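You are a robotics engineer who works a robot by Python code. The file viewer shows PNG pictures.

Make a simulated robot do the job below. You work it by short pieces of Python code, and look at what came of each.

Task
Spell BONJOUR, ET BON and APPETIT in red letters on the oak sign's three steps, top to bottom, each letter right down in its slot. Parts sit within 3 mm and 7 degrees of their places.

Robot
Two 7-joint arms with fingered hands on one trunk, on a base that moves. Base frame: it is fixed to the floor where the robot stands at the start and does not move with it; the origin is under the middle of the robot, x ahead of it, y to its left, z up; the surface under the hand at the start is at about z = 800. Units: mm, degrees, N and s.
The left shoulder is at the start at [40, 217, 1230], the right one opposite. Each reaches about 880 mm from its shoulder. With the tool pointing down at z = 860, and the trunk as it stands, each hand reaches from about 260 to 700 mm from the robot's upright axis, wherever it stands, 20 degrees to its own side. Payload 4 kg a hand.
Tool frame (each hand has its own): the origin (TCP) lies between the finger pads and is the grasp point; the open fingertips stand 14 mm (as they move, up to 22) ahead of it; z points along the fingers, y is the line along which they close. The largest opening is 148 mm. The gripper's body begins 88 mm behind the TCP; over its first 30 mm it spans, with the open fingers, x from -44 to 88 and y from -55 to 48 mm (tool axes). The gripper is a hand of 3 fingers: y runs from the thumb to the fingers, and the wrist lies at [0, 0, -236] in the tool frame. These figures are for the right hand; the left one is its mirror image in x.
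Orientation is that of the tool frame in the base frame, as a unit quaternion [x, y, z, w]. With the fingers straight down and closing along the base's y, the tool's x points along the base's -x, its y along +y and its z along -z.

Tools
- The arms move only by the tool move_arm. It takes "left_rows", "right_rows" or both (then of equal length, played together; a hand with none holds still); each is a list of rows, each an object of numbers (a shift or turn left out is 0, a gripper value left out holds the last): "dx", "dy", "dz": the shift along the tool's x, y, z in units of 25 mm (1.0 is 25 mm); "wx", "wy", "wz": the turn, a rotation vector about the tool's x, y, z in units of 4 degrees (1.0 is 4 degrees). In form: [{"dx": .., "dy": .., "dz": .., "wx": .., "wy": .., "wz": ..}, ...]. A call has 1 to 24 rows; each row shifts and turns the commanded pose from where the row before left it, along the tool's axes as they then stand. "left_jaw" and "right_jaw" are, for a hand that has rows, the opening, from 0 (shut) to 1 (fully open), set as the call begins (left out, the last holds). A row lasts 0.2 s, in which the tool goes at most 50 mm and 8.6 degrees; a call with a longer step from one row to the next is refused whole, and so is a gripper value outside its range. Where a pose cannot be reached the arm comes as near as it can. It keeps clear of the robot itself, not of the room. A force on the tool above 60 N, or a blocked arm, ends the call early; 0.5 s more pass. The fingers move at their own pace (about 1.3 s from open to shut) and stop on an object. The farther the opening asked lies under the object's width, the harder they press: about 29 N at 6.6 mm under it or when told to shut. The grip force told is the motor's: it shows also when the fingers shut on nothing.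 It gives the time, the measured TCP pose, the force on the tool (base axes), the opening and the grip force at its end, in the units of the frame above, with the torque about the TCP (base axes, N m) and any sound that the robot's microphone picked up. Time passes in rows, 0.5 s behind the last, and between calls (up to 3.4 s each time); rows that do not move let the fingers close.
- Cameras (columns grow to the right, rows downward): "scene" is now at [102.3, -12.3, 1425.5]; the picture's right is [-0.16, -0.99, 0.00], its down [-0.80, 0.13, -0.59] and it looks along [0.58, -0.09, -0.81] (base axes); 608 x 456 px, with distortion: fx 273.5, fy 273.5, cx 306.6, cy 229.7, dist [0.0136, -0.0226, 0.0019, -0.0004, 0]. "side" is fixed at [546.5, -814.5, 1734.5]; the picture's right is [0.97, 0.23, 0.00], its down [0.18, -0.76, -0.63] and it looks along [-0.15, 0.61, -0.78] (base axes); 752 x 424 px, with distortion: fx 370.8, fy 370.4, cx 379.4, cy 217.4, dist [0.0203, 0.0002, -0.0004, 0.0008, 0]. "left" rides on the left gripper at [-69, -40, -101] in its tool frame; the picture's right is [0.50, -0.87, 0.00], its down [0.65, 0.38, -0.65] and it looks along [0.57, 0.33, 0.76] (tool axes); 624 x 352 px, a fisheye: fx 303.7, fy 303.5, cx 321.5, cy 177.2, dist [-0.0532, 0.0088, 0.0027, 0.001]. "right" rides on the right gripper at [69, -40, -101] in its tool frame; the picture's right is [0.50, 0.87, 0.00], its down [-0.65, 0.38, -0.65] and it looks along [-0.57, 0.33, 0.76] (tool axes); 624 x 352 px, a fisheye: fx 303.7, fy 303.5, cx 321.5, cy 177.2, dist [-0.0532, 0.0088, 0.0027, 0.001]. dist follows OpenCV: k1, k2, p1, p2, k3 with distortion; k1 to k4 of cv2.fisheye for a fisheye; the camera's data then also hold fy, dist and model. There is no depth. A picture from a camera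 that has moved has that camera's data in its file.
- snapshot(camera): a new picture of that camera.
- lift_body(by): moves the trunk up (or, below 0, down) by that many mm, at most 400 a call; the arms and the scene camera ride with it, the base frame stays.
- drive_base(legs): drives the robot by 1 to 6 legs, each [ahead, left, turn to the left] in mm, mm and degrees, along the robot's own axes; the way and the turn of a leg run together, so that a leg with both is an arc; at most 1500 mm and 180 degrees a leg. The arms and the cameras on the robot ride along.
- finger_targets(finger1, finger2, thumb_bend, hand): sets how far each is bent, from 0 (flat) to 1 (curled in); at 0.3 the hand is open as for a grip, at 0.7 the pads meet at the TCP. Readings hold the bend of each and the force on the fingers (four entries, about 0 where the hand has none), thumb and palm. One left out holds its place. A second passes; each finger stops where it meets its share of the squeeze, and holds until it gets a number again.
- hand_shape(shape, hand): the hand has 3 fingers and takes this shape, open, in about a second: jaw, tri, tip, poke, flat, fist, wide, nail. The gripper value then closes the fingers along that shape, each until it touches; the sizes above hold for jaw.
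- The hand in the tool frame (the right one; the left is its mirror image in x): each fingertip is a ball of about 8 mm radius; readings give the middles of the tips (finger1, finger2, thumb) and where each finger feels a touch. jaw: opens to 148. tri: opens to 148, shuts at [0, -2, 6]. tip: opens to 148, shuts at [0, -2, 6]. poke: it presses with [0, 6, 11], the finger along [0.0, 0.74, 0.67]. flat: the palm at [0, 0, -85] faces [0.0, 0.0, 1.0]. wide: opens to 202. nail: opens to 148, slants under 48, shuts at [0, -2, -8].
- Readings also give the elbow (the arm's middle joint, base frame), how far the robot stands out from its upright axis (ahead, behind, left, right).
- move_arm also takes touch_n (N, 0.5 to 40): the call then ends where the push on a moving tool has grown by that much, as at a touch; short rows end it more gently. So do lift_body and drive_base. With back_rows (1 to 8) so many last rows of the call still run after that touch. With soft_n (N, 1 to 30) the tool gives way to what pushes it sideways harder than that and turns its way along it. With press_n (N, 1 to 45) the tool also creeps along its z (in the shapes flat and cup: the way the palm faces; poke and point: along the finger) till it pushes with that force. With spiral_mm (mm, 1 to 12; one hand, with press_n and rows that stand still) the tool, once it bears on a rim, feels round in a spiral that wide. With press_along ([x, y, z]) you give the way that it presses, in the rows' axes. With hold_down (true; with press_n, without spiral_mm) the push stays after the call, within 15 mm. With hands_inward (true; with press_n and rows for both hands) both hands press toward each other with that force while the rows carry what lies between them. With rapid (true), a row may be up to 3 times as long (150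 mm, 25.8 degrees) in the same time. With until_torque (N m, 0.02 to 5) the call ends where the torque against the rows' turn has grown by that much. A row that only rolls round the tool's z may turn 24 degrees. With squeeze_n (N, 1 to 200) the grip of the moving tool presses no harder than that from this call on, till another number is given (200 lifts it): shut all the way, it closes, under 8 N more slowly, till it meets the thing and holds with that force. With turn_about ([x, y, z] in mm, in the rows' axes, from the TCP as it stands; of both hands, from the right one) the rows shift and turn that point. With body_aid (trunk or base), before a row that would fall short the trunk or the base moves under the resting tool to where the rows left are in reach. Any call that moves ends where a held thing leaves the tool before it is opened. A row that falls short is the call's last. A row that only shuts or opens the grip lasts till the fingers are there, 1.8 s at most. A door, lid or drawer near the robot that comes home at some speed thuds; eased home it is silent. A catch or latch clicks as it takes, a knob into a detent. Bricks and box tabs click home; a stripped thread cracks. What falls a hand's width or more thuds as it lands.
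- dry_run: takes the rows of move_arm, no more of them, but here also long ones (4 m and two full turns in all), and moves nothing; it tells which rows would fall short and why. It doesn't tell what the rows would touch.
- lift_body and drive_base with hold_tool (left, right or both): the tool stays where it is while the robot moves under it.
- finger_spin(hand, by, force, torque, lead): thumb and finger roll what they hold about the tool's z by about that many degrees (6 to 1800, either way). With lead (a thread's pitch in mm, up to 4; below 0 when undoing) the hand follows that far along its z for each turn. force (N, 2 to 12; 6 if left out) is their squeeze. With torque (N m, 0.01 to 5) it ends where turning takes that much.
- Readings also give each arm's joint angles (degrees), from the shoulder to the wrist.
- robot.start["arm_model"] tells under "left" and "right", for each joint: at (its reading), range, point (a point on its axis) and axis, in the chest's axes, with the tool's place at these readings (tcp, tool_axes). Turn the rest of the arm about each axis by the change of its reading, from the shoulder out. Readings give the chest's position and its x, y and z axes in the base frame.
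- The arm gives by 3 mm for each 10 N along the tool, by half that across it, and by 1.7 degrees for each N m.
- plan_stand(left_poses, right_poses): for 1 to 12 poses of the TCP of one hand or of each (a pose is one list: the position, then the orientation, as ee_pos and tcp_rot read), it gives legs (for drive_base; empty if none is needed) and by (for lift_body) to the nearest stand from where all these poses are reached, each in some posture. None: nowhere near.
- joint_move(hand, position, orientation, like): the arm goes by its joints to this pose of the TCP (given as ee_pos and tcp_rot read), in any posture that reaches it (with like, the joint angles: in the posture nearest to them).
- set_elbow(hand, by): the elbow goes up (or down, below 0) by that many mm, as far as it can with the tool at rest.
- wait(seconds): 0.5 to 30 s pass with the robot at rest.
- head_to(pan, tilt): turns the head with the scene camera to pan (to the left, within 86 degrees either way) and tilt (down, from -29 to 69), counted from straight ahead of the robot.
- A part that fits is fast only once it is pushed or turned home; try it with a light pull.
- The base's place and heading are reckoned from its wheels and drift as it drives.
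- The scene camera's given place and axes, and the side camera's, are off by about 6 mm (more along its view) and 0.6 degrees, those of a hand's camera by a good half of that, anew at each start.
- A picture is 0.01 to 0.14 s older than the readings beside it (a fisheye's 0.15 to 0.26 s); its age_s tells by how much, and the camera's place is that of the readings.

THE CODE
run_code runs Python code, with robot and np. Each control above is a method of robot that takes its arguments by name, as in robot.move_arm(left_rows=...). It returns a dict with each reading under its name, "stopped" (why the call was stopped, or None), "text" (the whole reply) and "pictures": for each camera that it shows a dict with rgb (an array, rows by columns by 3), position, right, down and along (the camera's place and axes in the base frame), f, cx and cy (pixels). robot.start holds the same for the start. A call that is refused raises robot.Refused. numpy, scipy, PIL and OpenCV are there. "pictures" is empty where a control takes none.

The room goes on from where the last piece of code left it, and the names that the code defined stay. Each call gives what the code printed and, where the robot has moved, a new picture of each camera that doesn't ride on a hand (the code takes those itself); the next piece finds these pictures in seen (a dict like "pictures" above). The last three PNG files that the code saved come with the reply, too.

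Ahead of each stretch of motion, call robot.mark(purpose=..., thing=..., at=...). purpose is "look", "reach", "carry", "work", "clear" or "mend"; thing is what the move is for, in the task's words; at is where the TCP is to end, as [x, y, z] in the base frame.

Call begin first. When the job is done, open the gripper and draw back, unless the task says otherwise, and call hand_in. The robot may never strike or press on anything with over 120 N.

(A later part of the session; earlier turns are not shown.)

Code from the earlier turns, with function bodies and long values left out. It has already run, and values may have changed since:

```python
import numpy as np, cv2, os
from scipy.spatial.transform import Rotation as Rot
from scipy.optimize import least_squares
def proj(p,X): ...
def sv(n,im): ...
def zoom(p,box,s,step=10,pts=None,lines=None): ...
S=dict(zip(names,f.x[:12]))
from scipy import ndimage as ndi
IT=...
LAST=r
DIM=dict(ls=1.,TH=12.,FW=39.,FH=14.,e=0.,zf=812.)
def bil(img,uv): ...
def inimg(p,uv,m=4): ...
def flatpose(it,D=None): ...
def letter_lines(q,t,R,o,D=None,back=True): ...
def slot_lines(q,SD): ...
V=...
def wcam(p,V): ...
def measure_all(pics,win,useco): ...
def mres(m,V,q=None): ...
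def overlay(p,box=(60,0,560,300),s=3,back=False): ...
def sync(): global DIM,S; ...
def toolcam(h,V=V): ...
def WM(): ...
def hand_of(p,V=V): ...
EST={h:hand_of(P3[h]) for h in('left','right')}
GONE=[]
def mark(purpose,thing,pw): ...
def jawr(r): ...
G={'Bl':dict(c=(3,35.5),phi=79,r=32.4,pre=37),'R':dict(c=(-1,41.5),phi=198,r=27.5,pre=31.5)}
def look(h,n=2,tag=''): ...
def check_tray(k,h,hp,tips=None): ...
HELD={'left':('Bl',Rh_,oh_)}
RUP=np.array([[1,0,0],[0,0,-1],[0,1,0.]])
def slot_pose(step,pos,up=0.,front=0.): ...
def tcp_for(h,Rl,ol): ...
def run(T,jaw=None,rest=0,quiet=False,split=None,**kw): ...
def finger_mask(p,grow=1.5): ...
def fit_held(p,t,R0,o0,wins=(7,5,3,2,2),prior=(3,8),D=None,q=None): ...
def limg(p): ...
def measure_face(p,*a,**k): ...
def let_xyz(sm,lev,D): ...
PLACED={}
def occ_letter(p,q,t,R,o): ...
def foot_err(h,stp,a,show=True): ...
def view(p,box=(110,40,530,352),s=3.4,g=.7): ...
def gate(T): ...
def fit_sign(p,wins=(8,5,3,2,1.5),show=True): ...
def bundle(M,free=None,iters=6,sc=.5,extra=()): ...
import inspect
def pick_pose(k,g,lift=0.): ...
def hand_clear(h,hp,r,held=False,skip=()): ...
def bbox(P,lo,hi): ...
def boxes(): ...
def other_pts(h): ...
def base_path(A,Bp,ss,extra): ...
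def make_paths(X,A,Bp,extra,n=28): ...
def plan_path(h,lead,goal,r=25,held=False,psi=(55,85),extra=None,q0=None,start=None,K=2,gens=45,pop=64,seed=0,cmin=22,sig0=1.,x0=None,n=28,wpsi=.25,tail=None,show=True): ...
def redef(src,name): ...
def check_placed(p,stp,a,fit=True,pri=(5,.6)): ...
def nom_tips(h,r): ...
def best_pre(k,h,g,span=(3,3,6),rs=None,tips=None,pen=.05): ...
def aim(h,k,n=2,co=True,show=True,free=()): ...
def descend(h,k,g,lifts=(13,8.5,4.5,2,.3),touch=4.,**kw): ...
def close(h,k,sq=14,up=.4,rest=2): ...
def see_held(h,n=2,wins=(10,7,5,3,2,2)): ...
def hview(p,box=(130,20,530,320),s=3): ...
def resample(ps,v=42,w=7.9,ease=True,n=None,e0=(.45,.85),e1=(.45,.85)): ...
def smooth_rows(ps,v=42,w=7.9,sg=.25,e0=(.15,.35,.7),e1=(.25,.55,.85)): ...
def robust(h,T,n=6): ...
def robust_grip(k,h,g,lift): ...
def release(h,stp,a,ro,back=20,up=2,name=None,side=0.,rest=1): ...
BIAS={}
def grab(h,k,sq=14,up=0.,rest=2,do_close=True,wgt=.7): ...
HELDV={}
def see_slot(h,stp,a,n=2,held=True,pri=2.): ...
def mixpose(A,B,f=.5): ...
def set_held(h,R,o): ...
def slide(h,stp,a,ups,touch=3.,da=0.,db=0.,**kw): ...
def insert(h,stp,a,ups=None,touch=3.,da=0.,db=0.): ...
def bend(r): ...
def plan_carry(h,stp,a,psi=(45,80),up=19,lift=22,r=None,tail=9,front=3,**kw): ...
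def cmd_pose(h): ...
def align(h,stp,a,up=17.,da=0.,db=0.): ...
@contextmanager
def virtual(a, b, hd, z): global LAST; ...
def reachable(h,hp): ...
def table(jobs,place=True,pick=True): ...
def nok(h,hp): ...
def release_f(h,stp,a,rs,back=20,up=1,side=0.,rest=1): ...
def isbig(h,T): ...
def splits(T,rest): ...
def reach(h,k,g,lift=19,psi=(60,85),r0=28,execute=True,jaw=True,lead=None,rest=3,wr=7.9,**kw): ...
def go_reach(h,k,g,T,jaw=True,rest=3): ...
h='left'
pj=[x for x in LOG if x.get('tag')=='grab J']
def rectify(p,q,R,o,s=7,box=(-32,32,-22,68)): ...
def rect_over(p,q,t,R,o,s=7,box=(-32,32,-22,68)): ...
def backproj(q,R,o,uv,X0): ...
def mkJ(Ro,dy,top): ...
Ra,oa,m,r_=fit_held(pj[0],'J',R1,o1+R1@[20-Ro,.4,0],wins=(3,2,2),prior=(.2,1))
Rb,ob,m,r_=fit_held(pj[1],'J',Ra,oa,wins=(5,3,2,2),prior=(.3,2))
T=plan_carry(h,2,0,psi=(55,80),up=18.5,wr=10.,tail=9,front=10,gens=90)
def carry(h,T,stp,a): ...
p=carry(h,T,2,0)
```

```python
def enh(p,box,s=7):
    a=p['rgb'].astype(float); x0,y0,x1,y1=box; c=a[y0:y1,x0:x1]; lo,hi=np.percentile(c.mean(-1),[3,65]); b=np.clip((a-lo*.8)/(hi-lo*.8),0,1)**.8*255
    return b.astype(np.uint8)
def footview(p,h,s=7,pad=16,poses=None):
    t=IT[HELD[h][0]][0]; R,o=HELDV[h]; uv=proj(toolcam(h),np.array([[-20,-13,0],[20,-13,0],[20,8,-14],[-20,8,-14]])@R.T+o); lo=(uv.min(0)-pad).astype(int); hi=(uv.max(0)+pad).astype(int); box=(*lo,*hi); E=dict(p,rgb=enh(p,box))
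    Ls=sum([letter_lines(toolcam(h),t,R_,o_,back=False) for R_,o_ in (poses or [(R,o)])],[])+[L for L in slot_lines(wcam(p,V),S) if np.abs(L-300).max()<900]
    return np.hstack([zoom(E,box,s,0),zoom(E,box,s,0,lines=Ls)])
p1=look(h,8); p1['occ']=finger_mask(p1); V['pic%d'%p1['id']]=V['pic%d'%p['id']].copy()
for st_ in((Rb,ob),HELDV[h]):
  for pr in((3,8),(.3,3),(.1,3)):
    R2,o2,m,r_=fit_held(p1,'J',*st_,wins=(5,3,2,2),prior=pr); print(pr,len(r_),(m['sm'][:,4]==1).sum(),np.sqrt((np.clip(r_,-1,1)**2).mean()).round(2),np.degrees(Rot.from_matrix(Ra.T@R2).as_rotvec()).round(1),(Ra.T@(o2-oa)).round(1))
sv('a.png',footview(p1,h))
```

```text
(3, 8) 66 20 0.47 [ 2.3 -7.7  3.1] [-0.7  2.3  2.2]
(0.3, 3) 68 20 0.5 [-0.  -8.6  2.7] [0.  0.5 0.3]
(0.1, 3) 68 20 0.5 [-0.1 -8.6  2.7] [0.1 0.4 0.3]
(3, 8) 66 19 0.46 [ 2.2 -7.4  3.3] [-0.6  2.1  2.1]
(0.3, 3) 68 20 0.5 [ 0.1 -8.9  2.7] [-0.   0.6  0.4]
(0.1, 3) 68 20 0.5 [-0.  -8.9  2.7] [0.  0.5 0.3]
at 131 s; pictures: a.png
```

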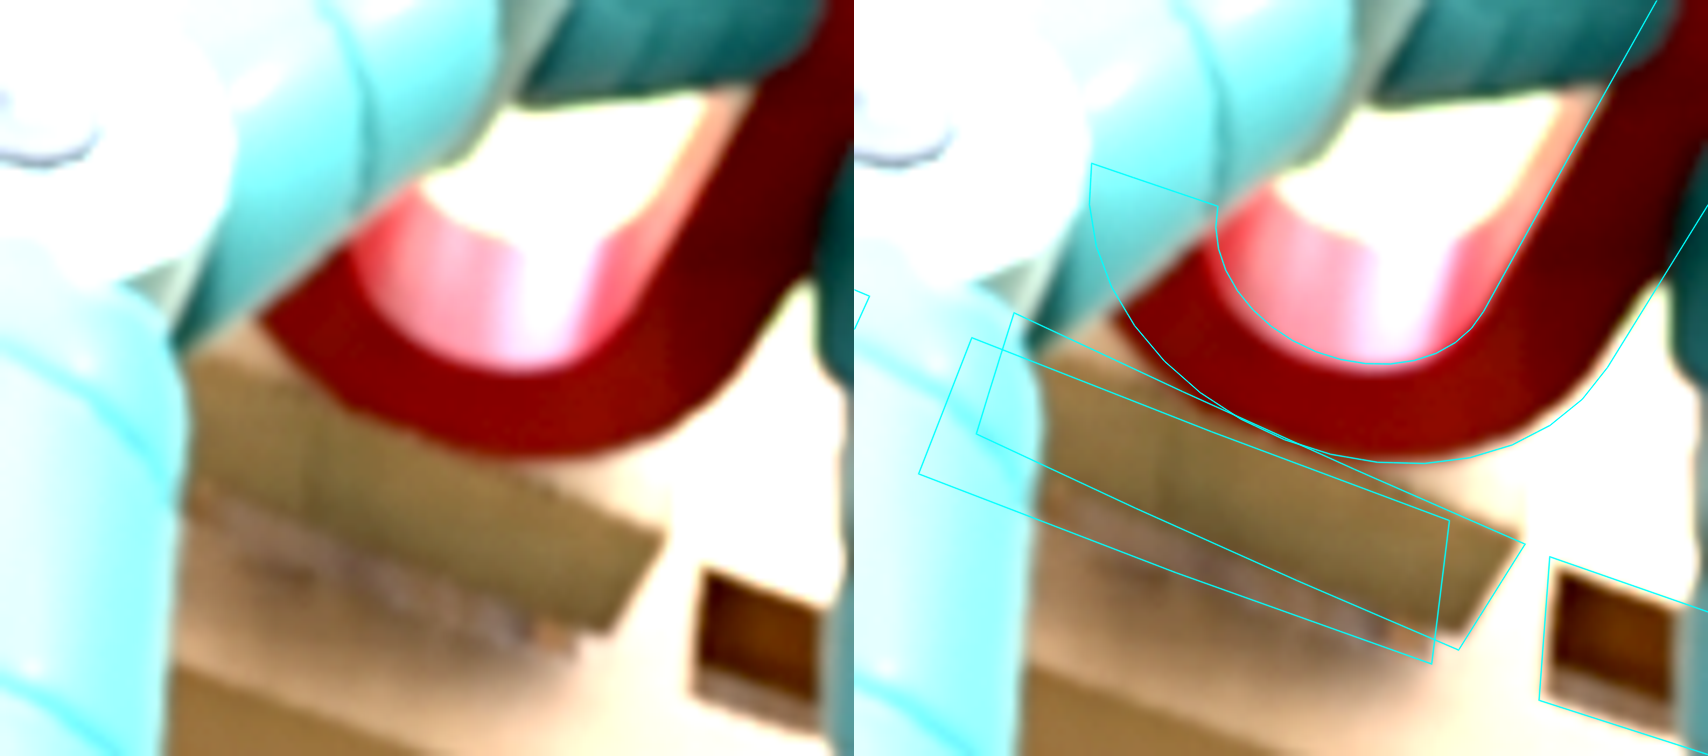

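```python
def foot_lines(p,q,R,o,win=4.,inset=2.5):
    # the foot's four face edges as lines: best summed colour step along each
    fw,fh=DIM['FW']/2,DIM['FH']; out=[]; img=np.sqrt(np.asarray(limg(p),float)+1e-4) if np.max(limg(p))<=1.5 else np.sqrt(np.asarray(limg(p),float)/np.max(limg(p))+1e-4)
    for nm,A,B,nn in(('bot',(-fw+inset,-fh),(fw-inset,-fh),(0,-1)),('top',(-fw+inset,0),(fw-inset,0),(0,1)),('L',(-fw,-fh+2),(-fw,-2),(-1,0)),('R',(fw,-fh+2),(fw,-2),(1,0))):
        n=40 if nm in('bot','top') else 12; Xl=np.c_[np.linspace(A,B,n),np.zeros(n)]; X=Xl@R.T+o; uv=proj(q,X); tv=np.gradient(uv,axis=0); nv=np.c_[tv[:,1],-tv[:,0]]; nv/=np.linalg.norm(nv,axis=1,keepdims=True)
        nv*=np.sign(((proj(q,X+R@[*nn,0])-uv)*nv).sum(1))[:,None]; vis=inimg(p,uv)&inimg(p,uv-3*nv)&inimg(p,uv+2*nv)
        if vis.sum()<(12 if n==40 else 7): continue
        Xl,uv,nv=Xl[vis],uv[vis],nv[vis]; u=np.linspace(-1,1,n)[vis]; u=(u-u.mean())/(np.ptp(u)/2); s=np.arange(-win-4,win+4.01,.125)
        pr=bil(img,uv[:,None]+s[None,:,None]*nv[:,None]); g=pr[:,8:]-pr[:,:-8]; sg=s[4:-4]; g=ndi.uniform_filter1d(g,1,axis=0)
        inner=np.median(bil(img,uv-3.5*nv),0); din=np.linalg.norm(pr-inner,axis=-1)[:,4:-4]
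        best=(-1,); segs=np.array_split(np.arange(len(u)),max(1,len(u)//7))
        for sl in(np.arange(-2.5,2.51,.125) if n==40 else [0.]):
            a=np.arange(-win,win+.01,.125); j=np.clip(np.round((a[:,None]+sl*u-sg[0])/.125).astype(int),0,len(sg)-1); gg=g[np.arange(len(u)),j]
            j2=np.clip(j-14,0,len(sg)-1); pen=np.minimum(din[np.arange(len(u)),j2],.12).mean(1)
            sc=np.mean([np.sqrt(np.linalg.norm(gg[:,k].mean(1),axis=-1)) for k in segs],0)*np.exp(-(pen/.09)**2*.5)*np.exp(-.5*(a/(2*win))**2-.5*(sl/6)**2); i=sc.argmax()
            if sc[i]>best[0]: best=(sc[i],a[i],sl)
        sc,a,sl=best; idx=[0,-1] if n==40 else [len(u)//2]
        if abs(a)<win-.1: out+=[(nm,Xl[i],uv[i]+(a+sl*u[i])*nv[i],nv[i],sc) for i in idx]
    return out
def fit2(p,h,R0,o0,t=None,prior=(.7,1.5,1.5),wins=(5,3,2.5),show=True,neff=14):
    q=toolcam(h); t=t or IT[HELD[h][0]][0]; R,o=R0.copy(),o0.copy(); ctr=R0.T@(-o0); ctr[2]=0
    if 'occ' not in p: p['occ']=finger_mask(p)
    for win in wins:
        m=measure_face(p,q,t,R,o,win); red=m['sm'][:,4]==0; Xl=let_xyz(m['sm'],m['lev'],DIM)[red]; uv,nv=m['uv'][red],m['nv'][red]; F=foot_lines(p,q,R,o,win)
        Xf,uf,nf=[np.array([f[i] for f in F]) for i in(1,2,3)]; wr=np.sqrt(neff/len(uv))/.35
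        def f(x):
            Rn=R@Rot.from_rotvec(np.radians(x[3:6])).as_matrix(); on=o+R@ctr+x[:3]-Rn@ctr
            return Rn,on,((proj(q,Xl@Rn.T+on)-uv)*nv).sum(1)+x[6],((proj(q,Xf@Rn.T+on)-uf)*nf).sum(1)+x[7]
        def g(x):
            Rn,on,r1,r2=f(x); rv=np.degrees(Rot.from_matrix(R0.T@Rn).as_rotvec()); sq=lambda r,c:np.sign(r)*c*np.sqrt(np.log1p((r/c)**2))
            return np.r_[sq(r1,.8)*wr,sq(r2,1.2)/.25,(R0.T@((on+Rn@ctr)-(o0+R0@ctr)))[2]/prior[0],rv[0]/prior[1],rv[1]/prior[2],x[6]/.6,x[7]/.4]
        s_=least_squares(g,np.zeros(8)); R,o,r1,r2=f(s_.x)
    if show: print(' fit2 red %d pts %.2f px bias %.1f/%.1f'%(len(r1),np.median(np.abs(r1)),*s_.x[6:]),'foot',[(f_[0],round(float(r_),1)) for f_,r_ in zip(F,r2)],'moved',np.degrees(Rot.from_matrix(R0.T@R).as_rotvec()).round(1),(R0.T@(o-o0)).round(1))
    p['F']=F; return R,o
print(np.max(limg(p1)))
Ra2,oa2=fit2(pj[0],h,Ra,oa,prior=(.3,.5,.5)); Rb2,ob2=fit2(pj[1],h,Ra2,oa2,prior=(.7,2,3))
Rc,oc=fit2(p1,h,Rb2,ob2); set_held(h,Rc,oc); foot_err(h,2,0); fit2(p,h,Rb2,ob2); fit2(p1,h,Rb2,ob2,prior=(3,8,8))
sv('a.png',footview(p1,h))
```

```text
258.82937282565774
code132:3: RuntimeWarning: invalid value encountered in sqrt
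  fw,fh=DIM['FW']/2,DIM['FH']; out=[]; img=np.sqrt(np.asarray(limg(p),float)+1e-4) if np.max(limg(p))<=1.5 else np.sqrt(np.asarray(limg(p),float)/np.max(limg(p))+1e-4)
 fit2 red 74 pts 0.19 px bias -0.2/-0.4 foot [('bot', 0.2), ('bot', -0.0), ('top', -0.0), ('top', 0.2), ('R', -0.1)] moved [ 0.  -0.5 -0.1] [-0.1  0.1 -0.1]
 fit2 red 56 pts 0.20 px bias -0.2/-0.4 foot [('bot', 0.0), ('bot', 0.1), ('top', -0.1), ('top', 0.3), ('R', -0.2)] moved [-1.9 -3.5  1.3] [ 0.5 -1.3  0.9]
 fit2 red 49 pts 0.14 px bias 0.6/0.2 foot [('bot', 0.0), ('bot', 0.0), ('top', 0.1), ('top', 0.0), ('R', -0.2)] moved [ 1.2 -0.   0.6] [-0.2  0.7 -0.8]
    foot bottom vs slot mouth (a,b,z) [ 2.  -0.8  3.8] tilt about a,b,z [ 1.2 -0.7 -1.4]
Traceback (most recent call last):
  File "code132", line 37, in <module>
    Rc,oc=fit2(p1,h,Rb2,ob2); set_held(h,Rc,oc); foot_err(h,2,0); fit2(p,h,Rb2,ob2); fit2(p1,h,Rb2,ob2,prior=(3,8,8))
                                                                  ~~~~^^^^^^^^^^^^^
  File "code132", line 24, in fit2
    m=measure_face(p,q,t,R,o,win); red=m['sm'][:,4]==0; Xl=let_xyz(m['sm'],m['lev'],DIM)[red]; uv,nv=m['uv'][red],m['nv'][red]; F=foot_lines(p,q,R,o,win)
                                       ~^^^^^^
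TypeError: 'NoneType' object is not subscriptable
at 131 s; pictures: none, as the robot has not moved
```

```python
src=inspect.getsource(foot_lines); i=src.index("img=np.sqrt"); j=src.index("\n",i); redef(src[:i]+"img=np.sqrt(np.clip(np.asarray(limg(p),float),0,None)/255+1e-4)"+src[j:],'foot_lines')
def see_slot(h,stp,a,n=3,held=True,pri=2.,prior=(.7,1.5,1.5),wins=(5,3,2.5)):
    p=look(h,n,'slot'); p['occ']=finger_mask(p); p['pri']=[pri]*3+[.25]*3; k=HELD[h][0]
    if held: set_held(h,*fit2(p,h,*HELDV[h],prior=prior,wins=wins))
    p['held']=(k,*HELDV[h]); occ_letter(p,toolcam(h),IT[k][0],*HELDV[h]); q=wcam(p,V)
    for (k_,R_,o_) in PLACED.values(): occ_letter(p,q,IT[k_][0],R_,o_)
    sd=fit_sign(p,show=False); m=p['meas'][0]; hp=hand_of(p)
    print(' sign',len(m['uv']),'pts',np.median(np.abs(mres(m,V))).round(2),'px pic',V['pic%d'%p['id']].round(1),'sd',list(sd.values())[0][:3].round(1),'off plan',(hp[0]-EST[h][0]).round(1))
    EST[h]=hp; foot_err(h,stp,a); return p
def enh(p,box,s=7):
    a=p['rgb'].astype(float); x0,y0,x1,y1=box; c=a[y0:y1,x0:x1]; lo,hi=np.percentile(c.mean(-1),[3,85]); b=np.clip((a-lo*.8)/(hi-lo*.8),0,1)**.7*255
    return b.astype(np.uint8)
def align(h,stp,a,up=16.5,da=0.,db=0.):
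    e,ang=foot_err(h,stp,a,False); u0=e[2]+DIM['FH']; g=lambda u:tcp_for(h,RUP,slot_pose(stp,a,u)[1]+[da,db,0]); um=max(u0,up+1.5)
    T=([mixpose(EST[h][::-1],g(um)[::-1],.55)[::-1]] if np.linalg.norm(e[:2])>3.5 else [])+[g(um),g(up)]
    run({h:T},rest=2); p=see_slot(h,stp,a,n=4); sv('a.png',footview(p,h,6)); return p
def carry(h,T,stp,a):
    gate({h:T}); mark('carry','letter '+IT[HELD[h][0]][0],tcp_for(h,*slot_pose(stp,a,0))[0])
    r=run({h:T},rest=3,split=splits(T,3),**(dict(rapid=True) if isbig(h,T) else {}))
    p=see_slot(h,stp,a,n=4,prior=(.7,2,2),wins=(7,4,2.5)); sv('b.png',view(p,s=2.6)); sv('a.png',footview(p,h,6)); return p
Rc,oc=fit2(p1,h,Rb2,ob2); fit2(p1,h,Rb2,ob2,prior=(3,8,8)); set_held(h,Rc,oc); foot_err(h,2,0)
sv('a.png',footview(p1,h))
```

```text
 fit2 red 49 pts 0.14 px bias 0.6/0.2 foot [('bot', 0.0), ('bot', 0.0), ('top', 0.1), ('top', 0.0), ('R', -0.2)] moved [ 1.2 -0.   0.6] [-0.2  0.7 -0.8]
 fit2 red 49 pts 0.14 px bias 0.5/0.3 foot [('bot', -0.0), ('bot', 0.0), ('top', 0.1), ('top', 0.0), ('R', -0.2)] moved [ 2.2 -0.2  0.8] [-0.6  1.6  0.2]
    foot bottom vs slot mouth (a,b,z) [ 2.  -0.8  3.8] tilt about a,b,z [ 1.2 -0.7 -1.4]
at 131 s; pictures: a.png
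```

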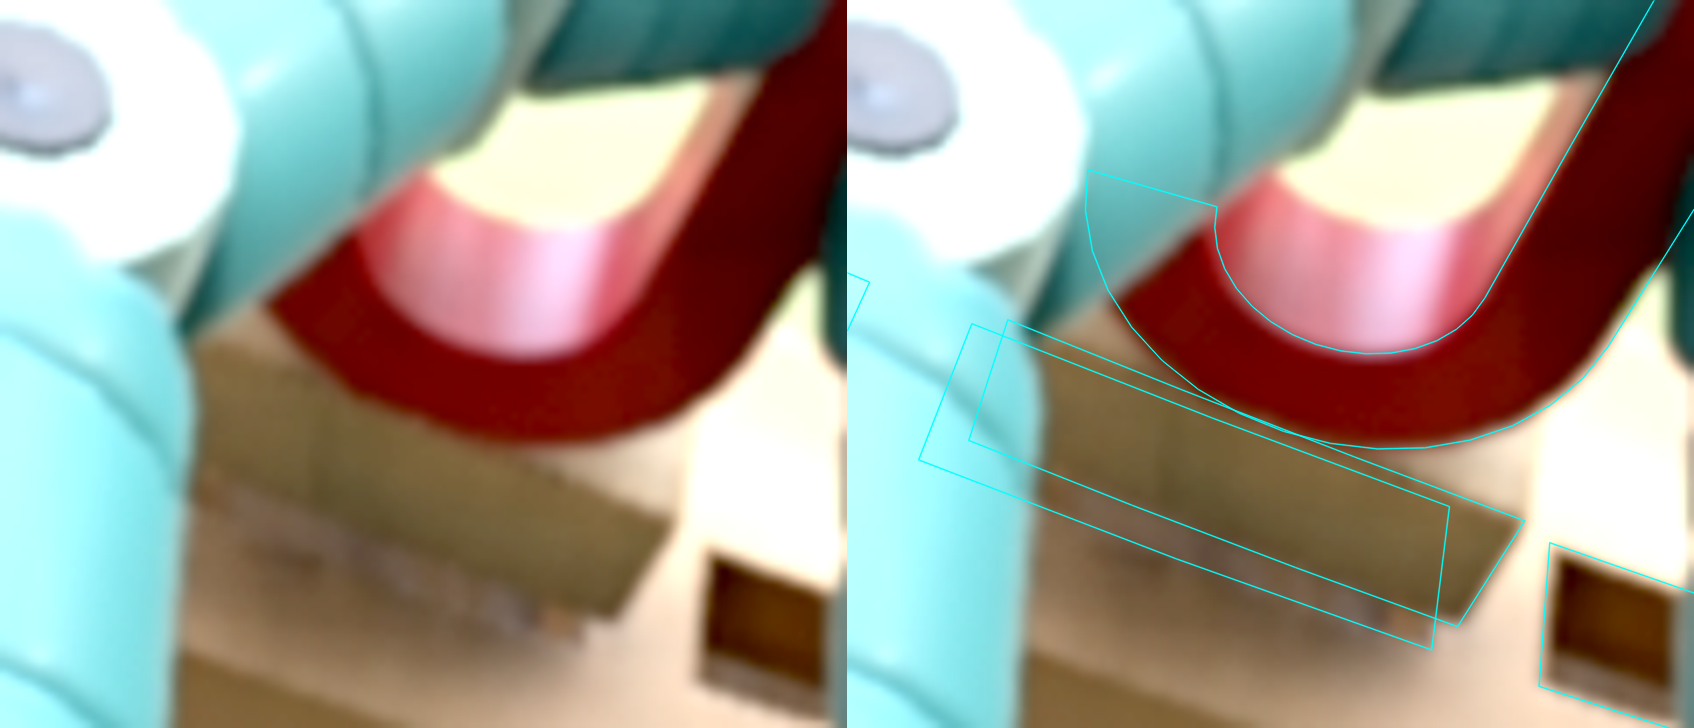

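```python
p=align(h,2,0,up=16)
```

```text
t 131.7 stopped: None | chest z 1148.1
  left abz [  16.7  131.6 1020.9] F [-0.01, -0.02, -0.07] gap 8.7 grip 14.0 q [  64    8  -89  116   30 -149  -72] elbow [-241.  -36.  987.]
     ff [13.2  0.   0. ] tips [[-12.9, 5.8, 6.5], [5.8, 1.0, 4.7], [-0.8, -8.8, 4.3]] touch [[-8.5, 5.0, 4.7], None, None]
 fit2 red 48 pts 0.22 px bias 0.6/-0.0 foot [('bot', 0.4), ('bot', -0.1), ('top', 0.2), ('top', -0.1), ('R', -0.3)] moved [ 0.6 -0.6  0.3] [ 0.2  0.1 -0.3]
 sign 112 pts 0.09 px pic [1.1 1.2 1.3 0.1 0.1 0. ] sd [0.4 0.4 0.3] off plan [-0.6  0.2  1. ]
    foot bottom vs slot mouth (a,b,z) [-0.5  0.7  4.1] tilt about a,b,z [ 0.8 -0.1 -0.4]
at 132 s; pictures: scene, side, a.png
```

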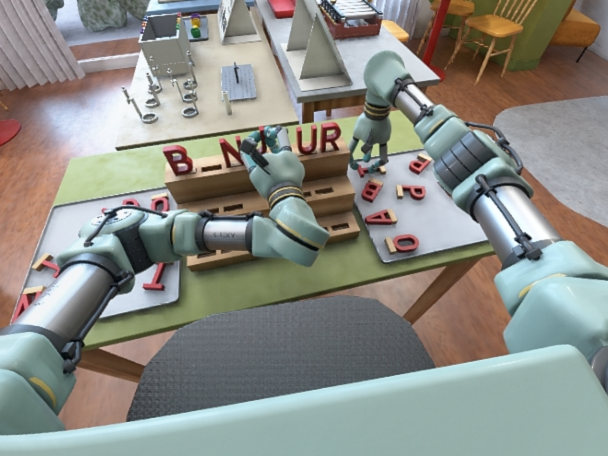

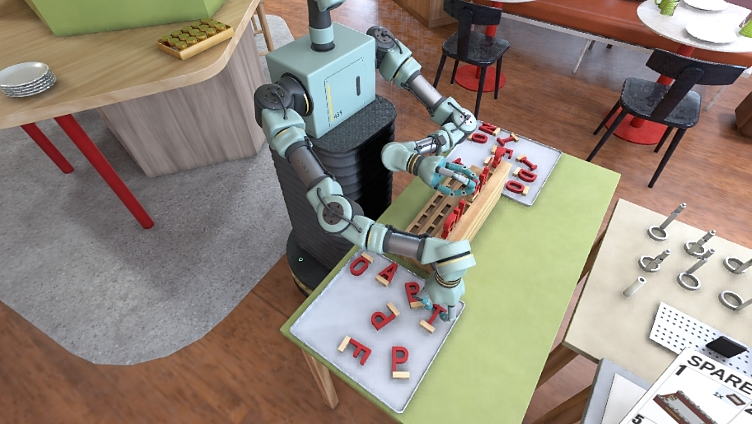

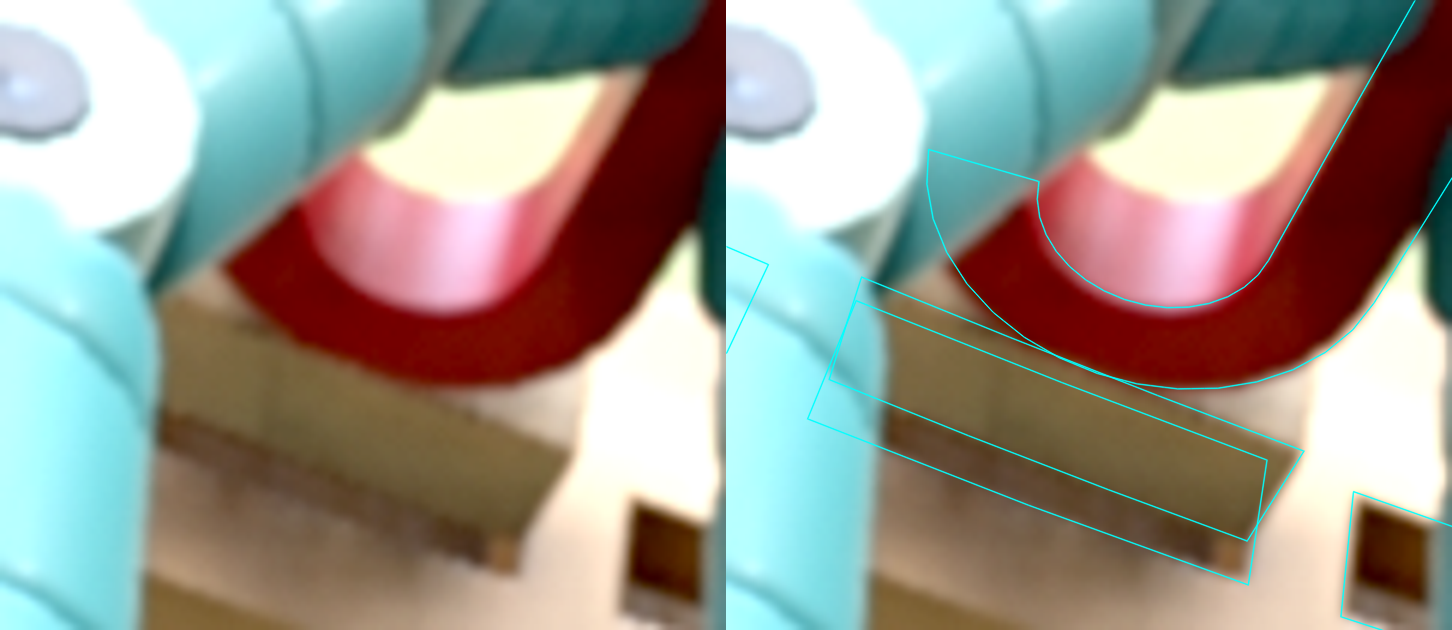

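```python
set_held(h,*mixpose(HELDV[h],(Rc,oc),.4)); foot_err(h,2,0)
r=insert(h,2,0,touch=2.5)
p=see_slot(h,2,0,held=False); sv('a.png',footview(p,h,6))
```

```text
foot bottom vs slot mouth (a,b,z) [-0.7  0.6  4. ] tilt about a,b,z [ 0.5  0.  -0.2]
t 134.3 stopped: stopped in row 10 (left hand): the force on the tool changed by as much as was asked; the commanded pose now lies on the row's line, as far along as the tool got | chest z 1148.0
  left abz [  16.8  131.8 1004.8] F [0.3, 0.0, 0.8] gap 8.7 grip 14.1 q [  63    8  -91  115   28 -148  -71] elbow [-242.  -38.  980.]
     ff [13.4  0.   0. ] tips [[-12.9, 5.8, 6.5], [5.8, 1.0, 4.7], [-0.8, -8.8, 4.3]] touch [[-8.5, 4.0, 5.3], None, None]
!! left stopped in row 10 (left hand): the force on the tool changed by as much as was asked; the commanded pose now lies on the row's line, as far along as the tool got off by [-2.35  1.37  5.02]
   went down 16.1 -> foot bottom at -12.1
 sign 108 pts 0.11 px pic [1.1 2.6 1.2 0.2 0.  0. ] sd [0.4 0.3 0.2] off plan [ 2.4 -1.9 -0.7]
    foot bottom vs slot mouth (a,b,z) [  0.3  -0.5 -12. ] tilt about a,b,z [ 0.  -0.2 -0.1]
at 134 s; pictures: scene, side, a.png
```

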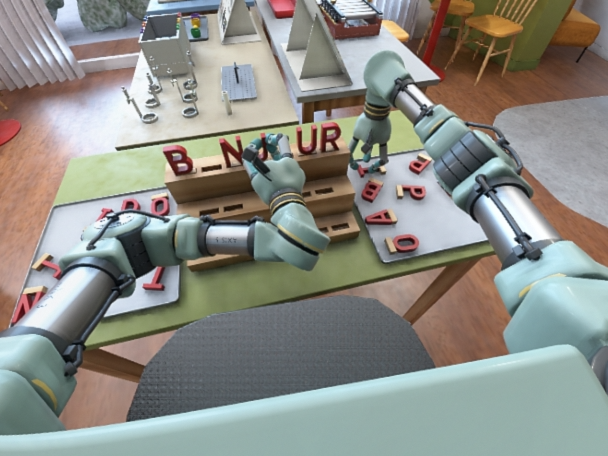

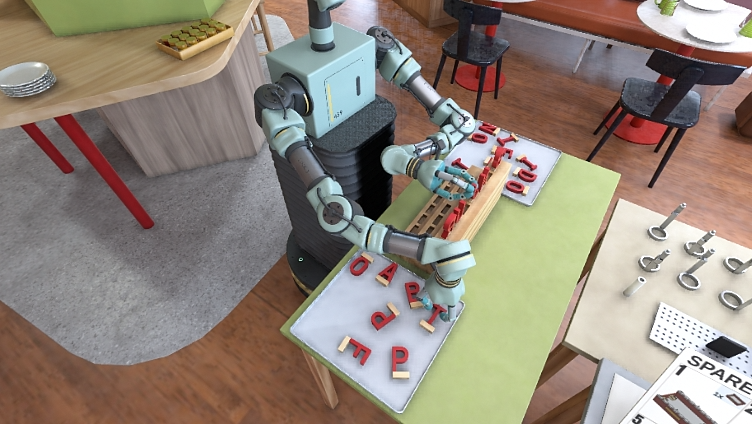

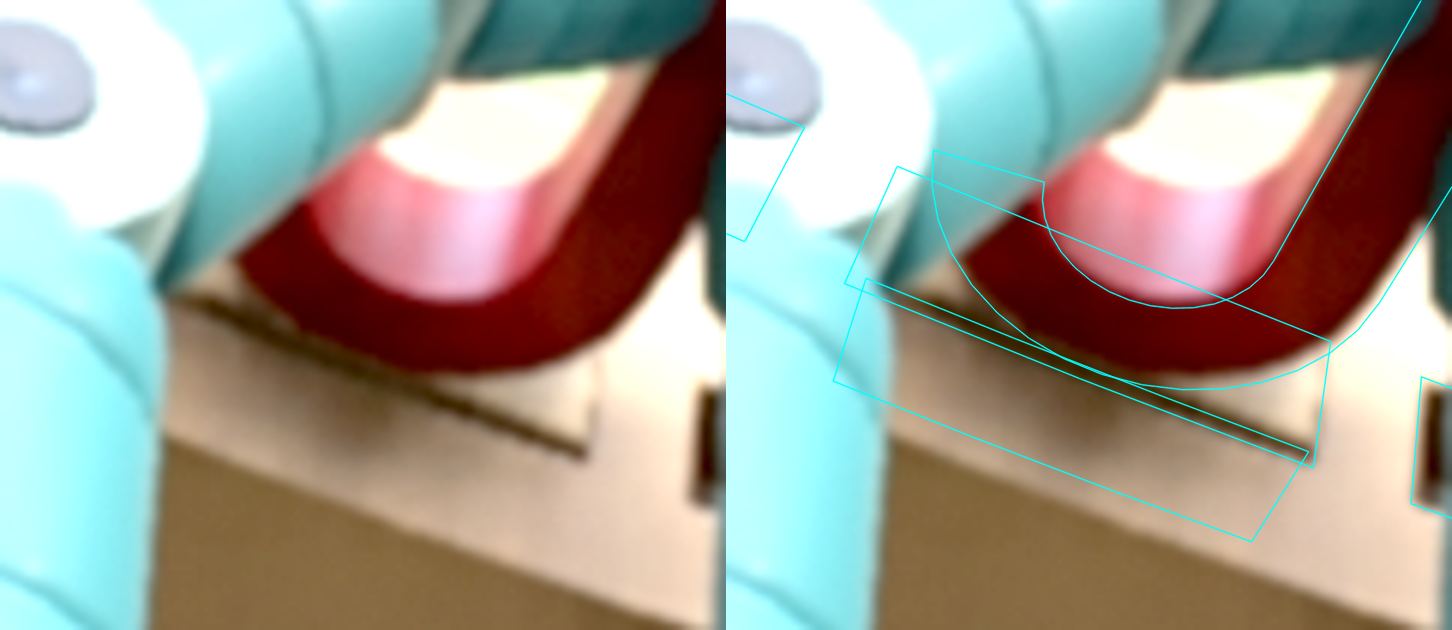

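```python
R_,o_=HELD[h][1:]; print('TCP in letter',(-o_@R_).round(1),((nom_tips(h,18.3)-o_)@R_).round(1),hand_clear(h,EST[h],18.3))
def release(h,stp,a,ro,back=20,up=2,side=0.,rest=1,f0=.5):
    s0=EST[h]; k=HELD[h][0]; T=[(s0[0]+[side*f,-b,up*f],s0[1]) for b,f in((0,f0),(.3*back,.9),(.75*back,1),(back,1))]
    mark('clear','letter '+IT[k][0],T[-1][0]); r=run({h:T},jaw={h:jawr(ro)},rest=rest)
    PLACED[(stp,a)]=(k,*slot_pose(stp,a,1.2)); del HELD[h]; return r
r=release(h,2,0,18.3,up=2,back=19)
p=look(h); sv('b.png',check_placed(p,2,0))
```

```text
TCP in letter [19.1 42.1  3.3] [[ 0.6 43.2 -1.9]
 [27.2 26.  -3.6]
 [28.8 57.6 -2.8]] (2.3, 'sign')
t 136.2 stopped: None | chest z 1150.3
  left abz [  18.4  111.5 1008.2] F [-0.3, -0.3, -1.2] gap 21.5 grip 0.0 q [  59    7  -88  118   26 -150  -75] elbow [-238.  -48.  962.]
     ff [0. 0. 0.] tips [[-15.7, 8.8, 4.9], [14.6, 8.1, 5.5], [0.2, -18.0, 6.1]] touch None
 placed J pts 85 res 0.19 offset [-2.3 -7.4  6. ] tilt [0.2 0.4 1.2] pic [ 0.5 -0.7  4.5  0.2 -0.   0.1]
at 136 s; pictures: scene, side, b.png
```

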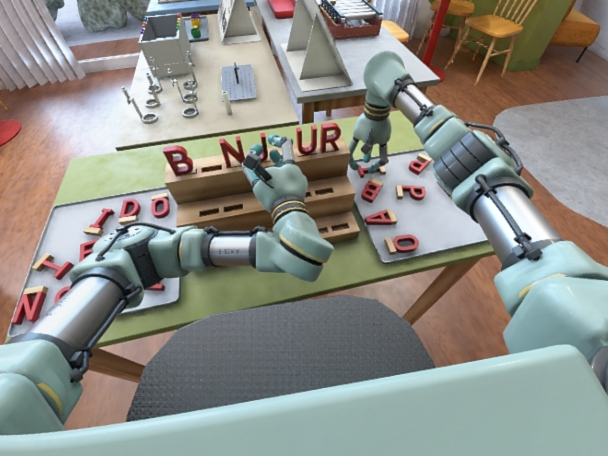

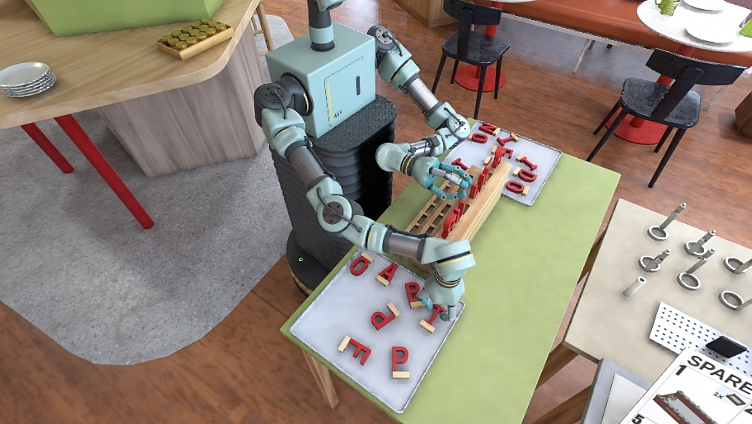

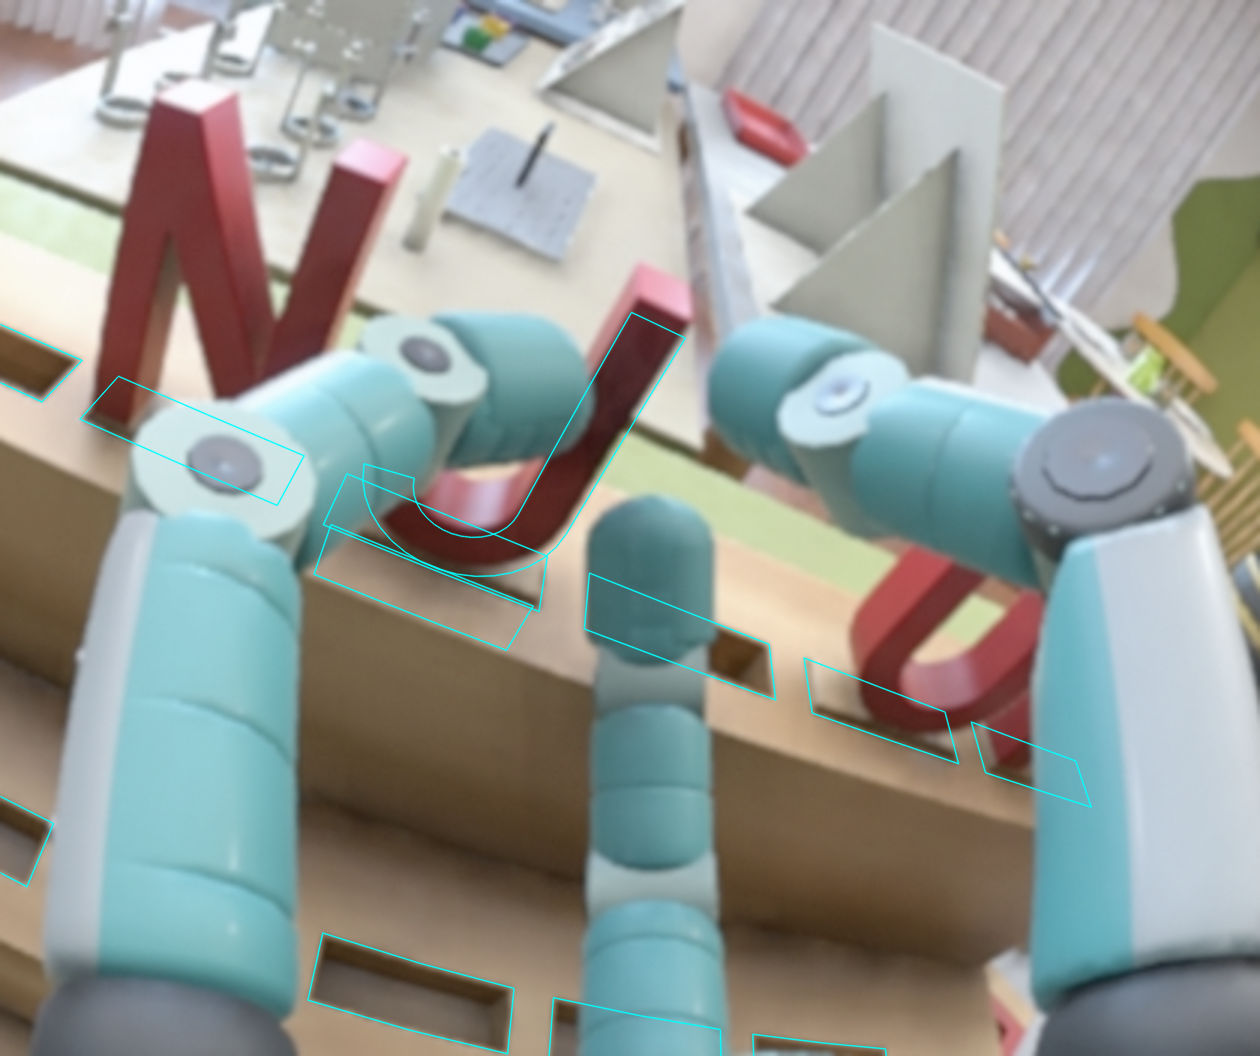

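```python
G['On']=dict(c=(0,57),phi=30,r=12,pre=18.3); print(robust_grip('On',h,G['On'],1.5))
T=reach(h,'On',G['On'],lift=20,r0=19,psi=(58,70),wr=10.,jaw=False)
p=aim(h,'On'); sv('b.png',overlay(p,(100,0,540,352),3)); print(check_tray('On',h,pick_pose('On',G['On'],1.5)))
```

```text
(array([2.3, 1.8, 2.3]), [[-15.8, 66.1, -3.9], [-0.0, 38.7, -3.9], [15.8, 66.2, -3.9]])
cost 22.8 {'rows': 13.3, 'len': 7.2, 'joints': 2.3} psi 67 extra 0 q [  28   65  -20  109  122 -135 -144] x [  7 -21  84  -8 -11  -8  14 -20  -6   2   4  -3   2  -9  -5   2   0   1]
0 [   9  107 1004] z [-0.02  1.   -0.04] [  58    9  -86  122   29 -150  -76] psi 66 arm (19, 60) hand (11.4, '@J') err 0
3 [-59  83 974] z [ 0.13  0.87 -0.47] [  50   19  -61  139   63 -152  -87] psi 52 arm (36, 48) hand (22.1, 'sign') err 0
6 [-170   69  944] z [ 0.21  0.55 -0.81] [  49   38  -38  138  101 -138 -100] psi 52 arm (111, 53) hand (27.0, 'sign') err 0
9 [-287   49  907] z [ 0.19  0.3  -0.94] [  38   53  -24  128  115 -130 -119] psi 56 arm (148, 98) hand (72.8, 'sign') err 1
12 [-402   26  865] z [ 0.07  0.09 -0.99] [  29   62  -18  115  121 -132 -137] psi 63 arm (166, 98) hand (37.7, 'On') err 1
15 [-450   17  837] z [ 0.  0. -1.] [  25   63  -17  109  120 -135 -145] psi 66 arm (167, 71) hand (10.0, 'On') err 1
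min hand clearance 9.8 rows 16 min margin [91. 32. 61.  3. 42. 12. 27.]
t 140.9 stopped: None | chest z 1148.7
  left abz [-448.    17.4  836.8] F [-0.08, -0.05, -0.11] gap 21.5 grip 0.1 q [  30   67  -27  108  117 -126 -148] elbow [-571. -231. 1032.]
     ff [0.  0.1 0. ] tips [[-15.7, 8.8, 4.9], [15.7, 9.2, 5.6], [0.2, -18.0, 6.1]] touch None
 aim [(None, 16, 0.07), ('On', 89, 0.17), ('T1', 140, 0.17), ('E1', 106, 0.25), ('E2', 155, 0.12), ('L', 73, 0.1)] 
   pic [-2.6 -0.4  2.2  0.   0.1  0.1] sd [0.1 0.1 0.1] off plan [-0.3 -1.2 -2.3] [-0.1 -0.3  0.1] letter moved {'On': array([-0.3,  0.2, -0.2])}
(array([2.2, 1.7, 1.9]), [[-15.5, 66.2, -2.8], [-0.1, 38.8, -3.5], [15.7, 65.8, -4.0]])
at 141 s; pictures: scene, side, b.png
```

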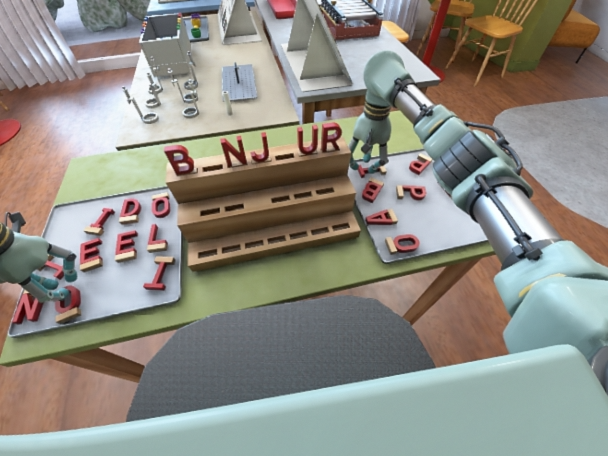

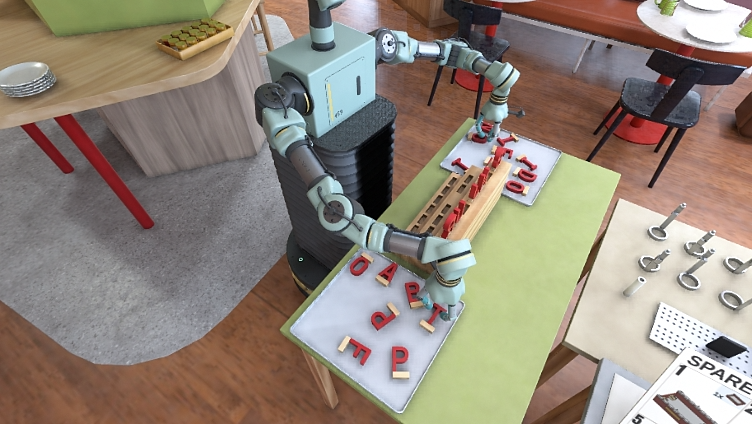

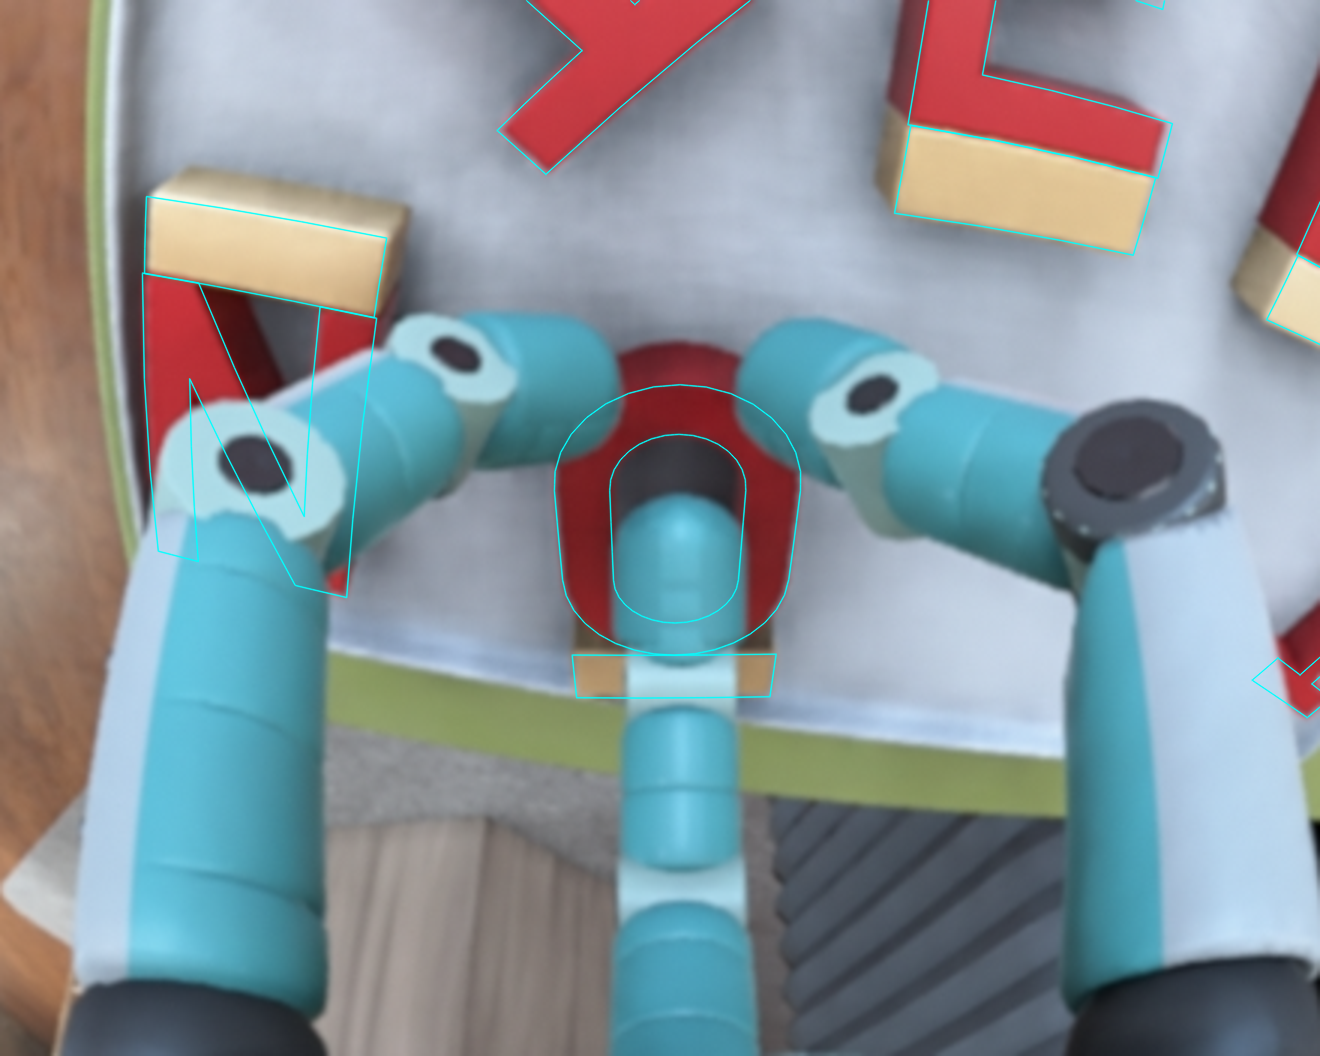

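```python
def grab(h,k,sq=14,up=0.,rest=3,do_close=True):
    if do_close:
        hp=(EST[h][0]+[0,0,up],EST[h][1]); r=run({h:[hp]},jaw={h:0},rest=rest,squeeze_n=sq)
    p=look(h,3,'grab '+k); p['occ']=finger_mask(p); p['pri']=[1.]*3+[.15]*3
    if k not in GONE: GONE.append(k)
    p['gone']=list(GONE); fr=lambda d:d.startswith('pic'); V['pic%d'%p['id']]=np.zeros(6); Rl,ol=flatpose(IT[k]); hp=EST[h]; ms=[]
    for i,w in enumerate((5,2.5,1.5)):
        ms=measure_all([p],w,False)
        if i: ms=[x for x in ms if x['k'] is None or np.median(np.abs(mres(x,V)))<.6]
        if ms: bundle(ms,free=fr,iters=4,sc=1. if w>2 else .5)
    hv=hand_of(p); z=hv[0][2] if len(ms)>=2 else hp[0][2]; print(' grab',k,[(x['k'],len(x['uv'])) for x in ms],'hand off plan',(hv[0]-hp[0]).round(1))
    R0,o0=hp[1].T@Rl,hp[1].T@(ol-np.r_[hp[0][:2],z]); HELD[h]=(k,R0,o0); BIAS[h]=(np.eye(3),np.zeros(3))
    R1,o1,m,r_=fit_held(p,IT[k][0],R0,o0,wins=(10,7,5),prior=(.05,.2))
    R1=R0@Rot.from_rotvec([0,0,Rot.from_matrix(R0.T@R1).as_rotvec()[2]]).as_matrix(); o1=o0+R0@((R0.T@(o1-o0))*[1,1,0]); print('   shift in closing',(R0.T@(o1-o0)).round(1),np.degrees(Rot.from_matrix(R0.T@R1).as_rotvec()).round(1))
    set_held(h,*fit2(p,h,R1,o1,prior=(.7,2,2.5))); p['held']=(k,*HELDV[h]); R,o=HELDV[h]
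    print('   TCP in letter',(-o@R).round(1),'tips in letter',((np.array(LAST[h+'_fingertips'])-o)@R).round(1).tolist(),'bend',LAST[h+'_bend'])
    sv('b.png',np.hstack([hview(p,(150,30,500,300),7/3),rect_over(p,toolcam(h),IT[k][0],R,o,7)])); return p
r=descend(h,'On',G['On'],lifts=(16.5,13,9,5.5,3,1.9))
if not r['stopped']: p=grab(h,'On')
```

```text
t 142.5 stopped: None | chest z 1148.7
  left abz [-449.2   19.1  820.5] F [1.3, -0.1, -0.1] gap 21.5 grip 0.0 q [  28   66  -26  108  114 -124 -151] elbow [-566. -235. 1022.]
     ff [0. 0. 0.] tips [[-15.7, 8.8, 4.9], [15.7, 9.2, 5.6], [0.2, -18.0, 6.1]] touch None
t 144.1 stopped: None | chest z 1148.7
  left abz [-449.5   19.3  820.7] F [-0.09, 0.0, 0.15] gap 12.3 grip 9.5 q [  28   66  -26  107  114 -124 -151] elbow [-566. -235. 1022.]
     ff [ 7.5 11.5  5.4] tips [[-8.8, 0.8, 3.1], [11.0, 8.0, 4.6], [-0.2, -10.1, 3.9]] touch [[-2.9, 2.9, 3.5], [6.9, 6.1, 4.6], [3.5, -6.1, 4.5]]
 grab On [('Nl', 123), ('T1', 199), ('E1', 114), ('E2', 136)] hand off plan [0.  0.1 1.5]
   shift in closing [-3.5 -1.   0. ] [ 0.   0.  -1.9]
 fit2 red 40 pts 0.11 px bias 0.4/-0.2 foot [('L', 0.0), ('R', 0.0)] moved [ 0.7 -0.6  0.3] [ 0.  -0.5 -0.6]
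   TCP in letter [ 1.9 58.6  3.9] tips in letter [[-3.4, 65.6, 0.7], [0.8, 45.0, -0.6], [10.4, 64.0, -0.2]] bend [0.71, 0.67, 0.67]
at 144 s; pictures: scene, side, b.png
```

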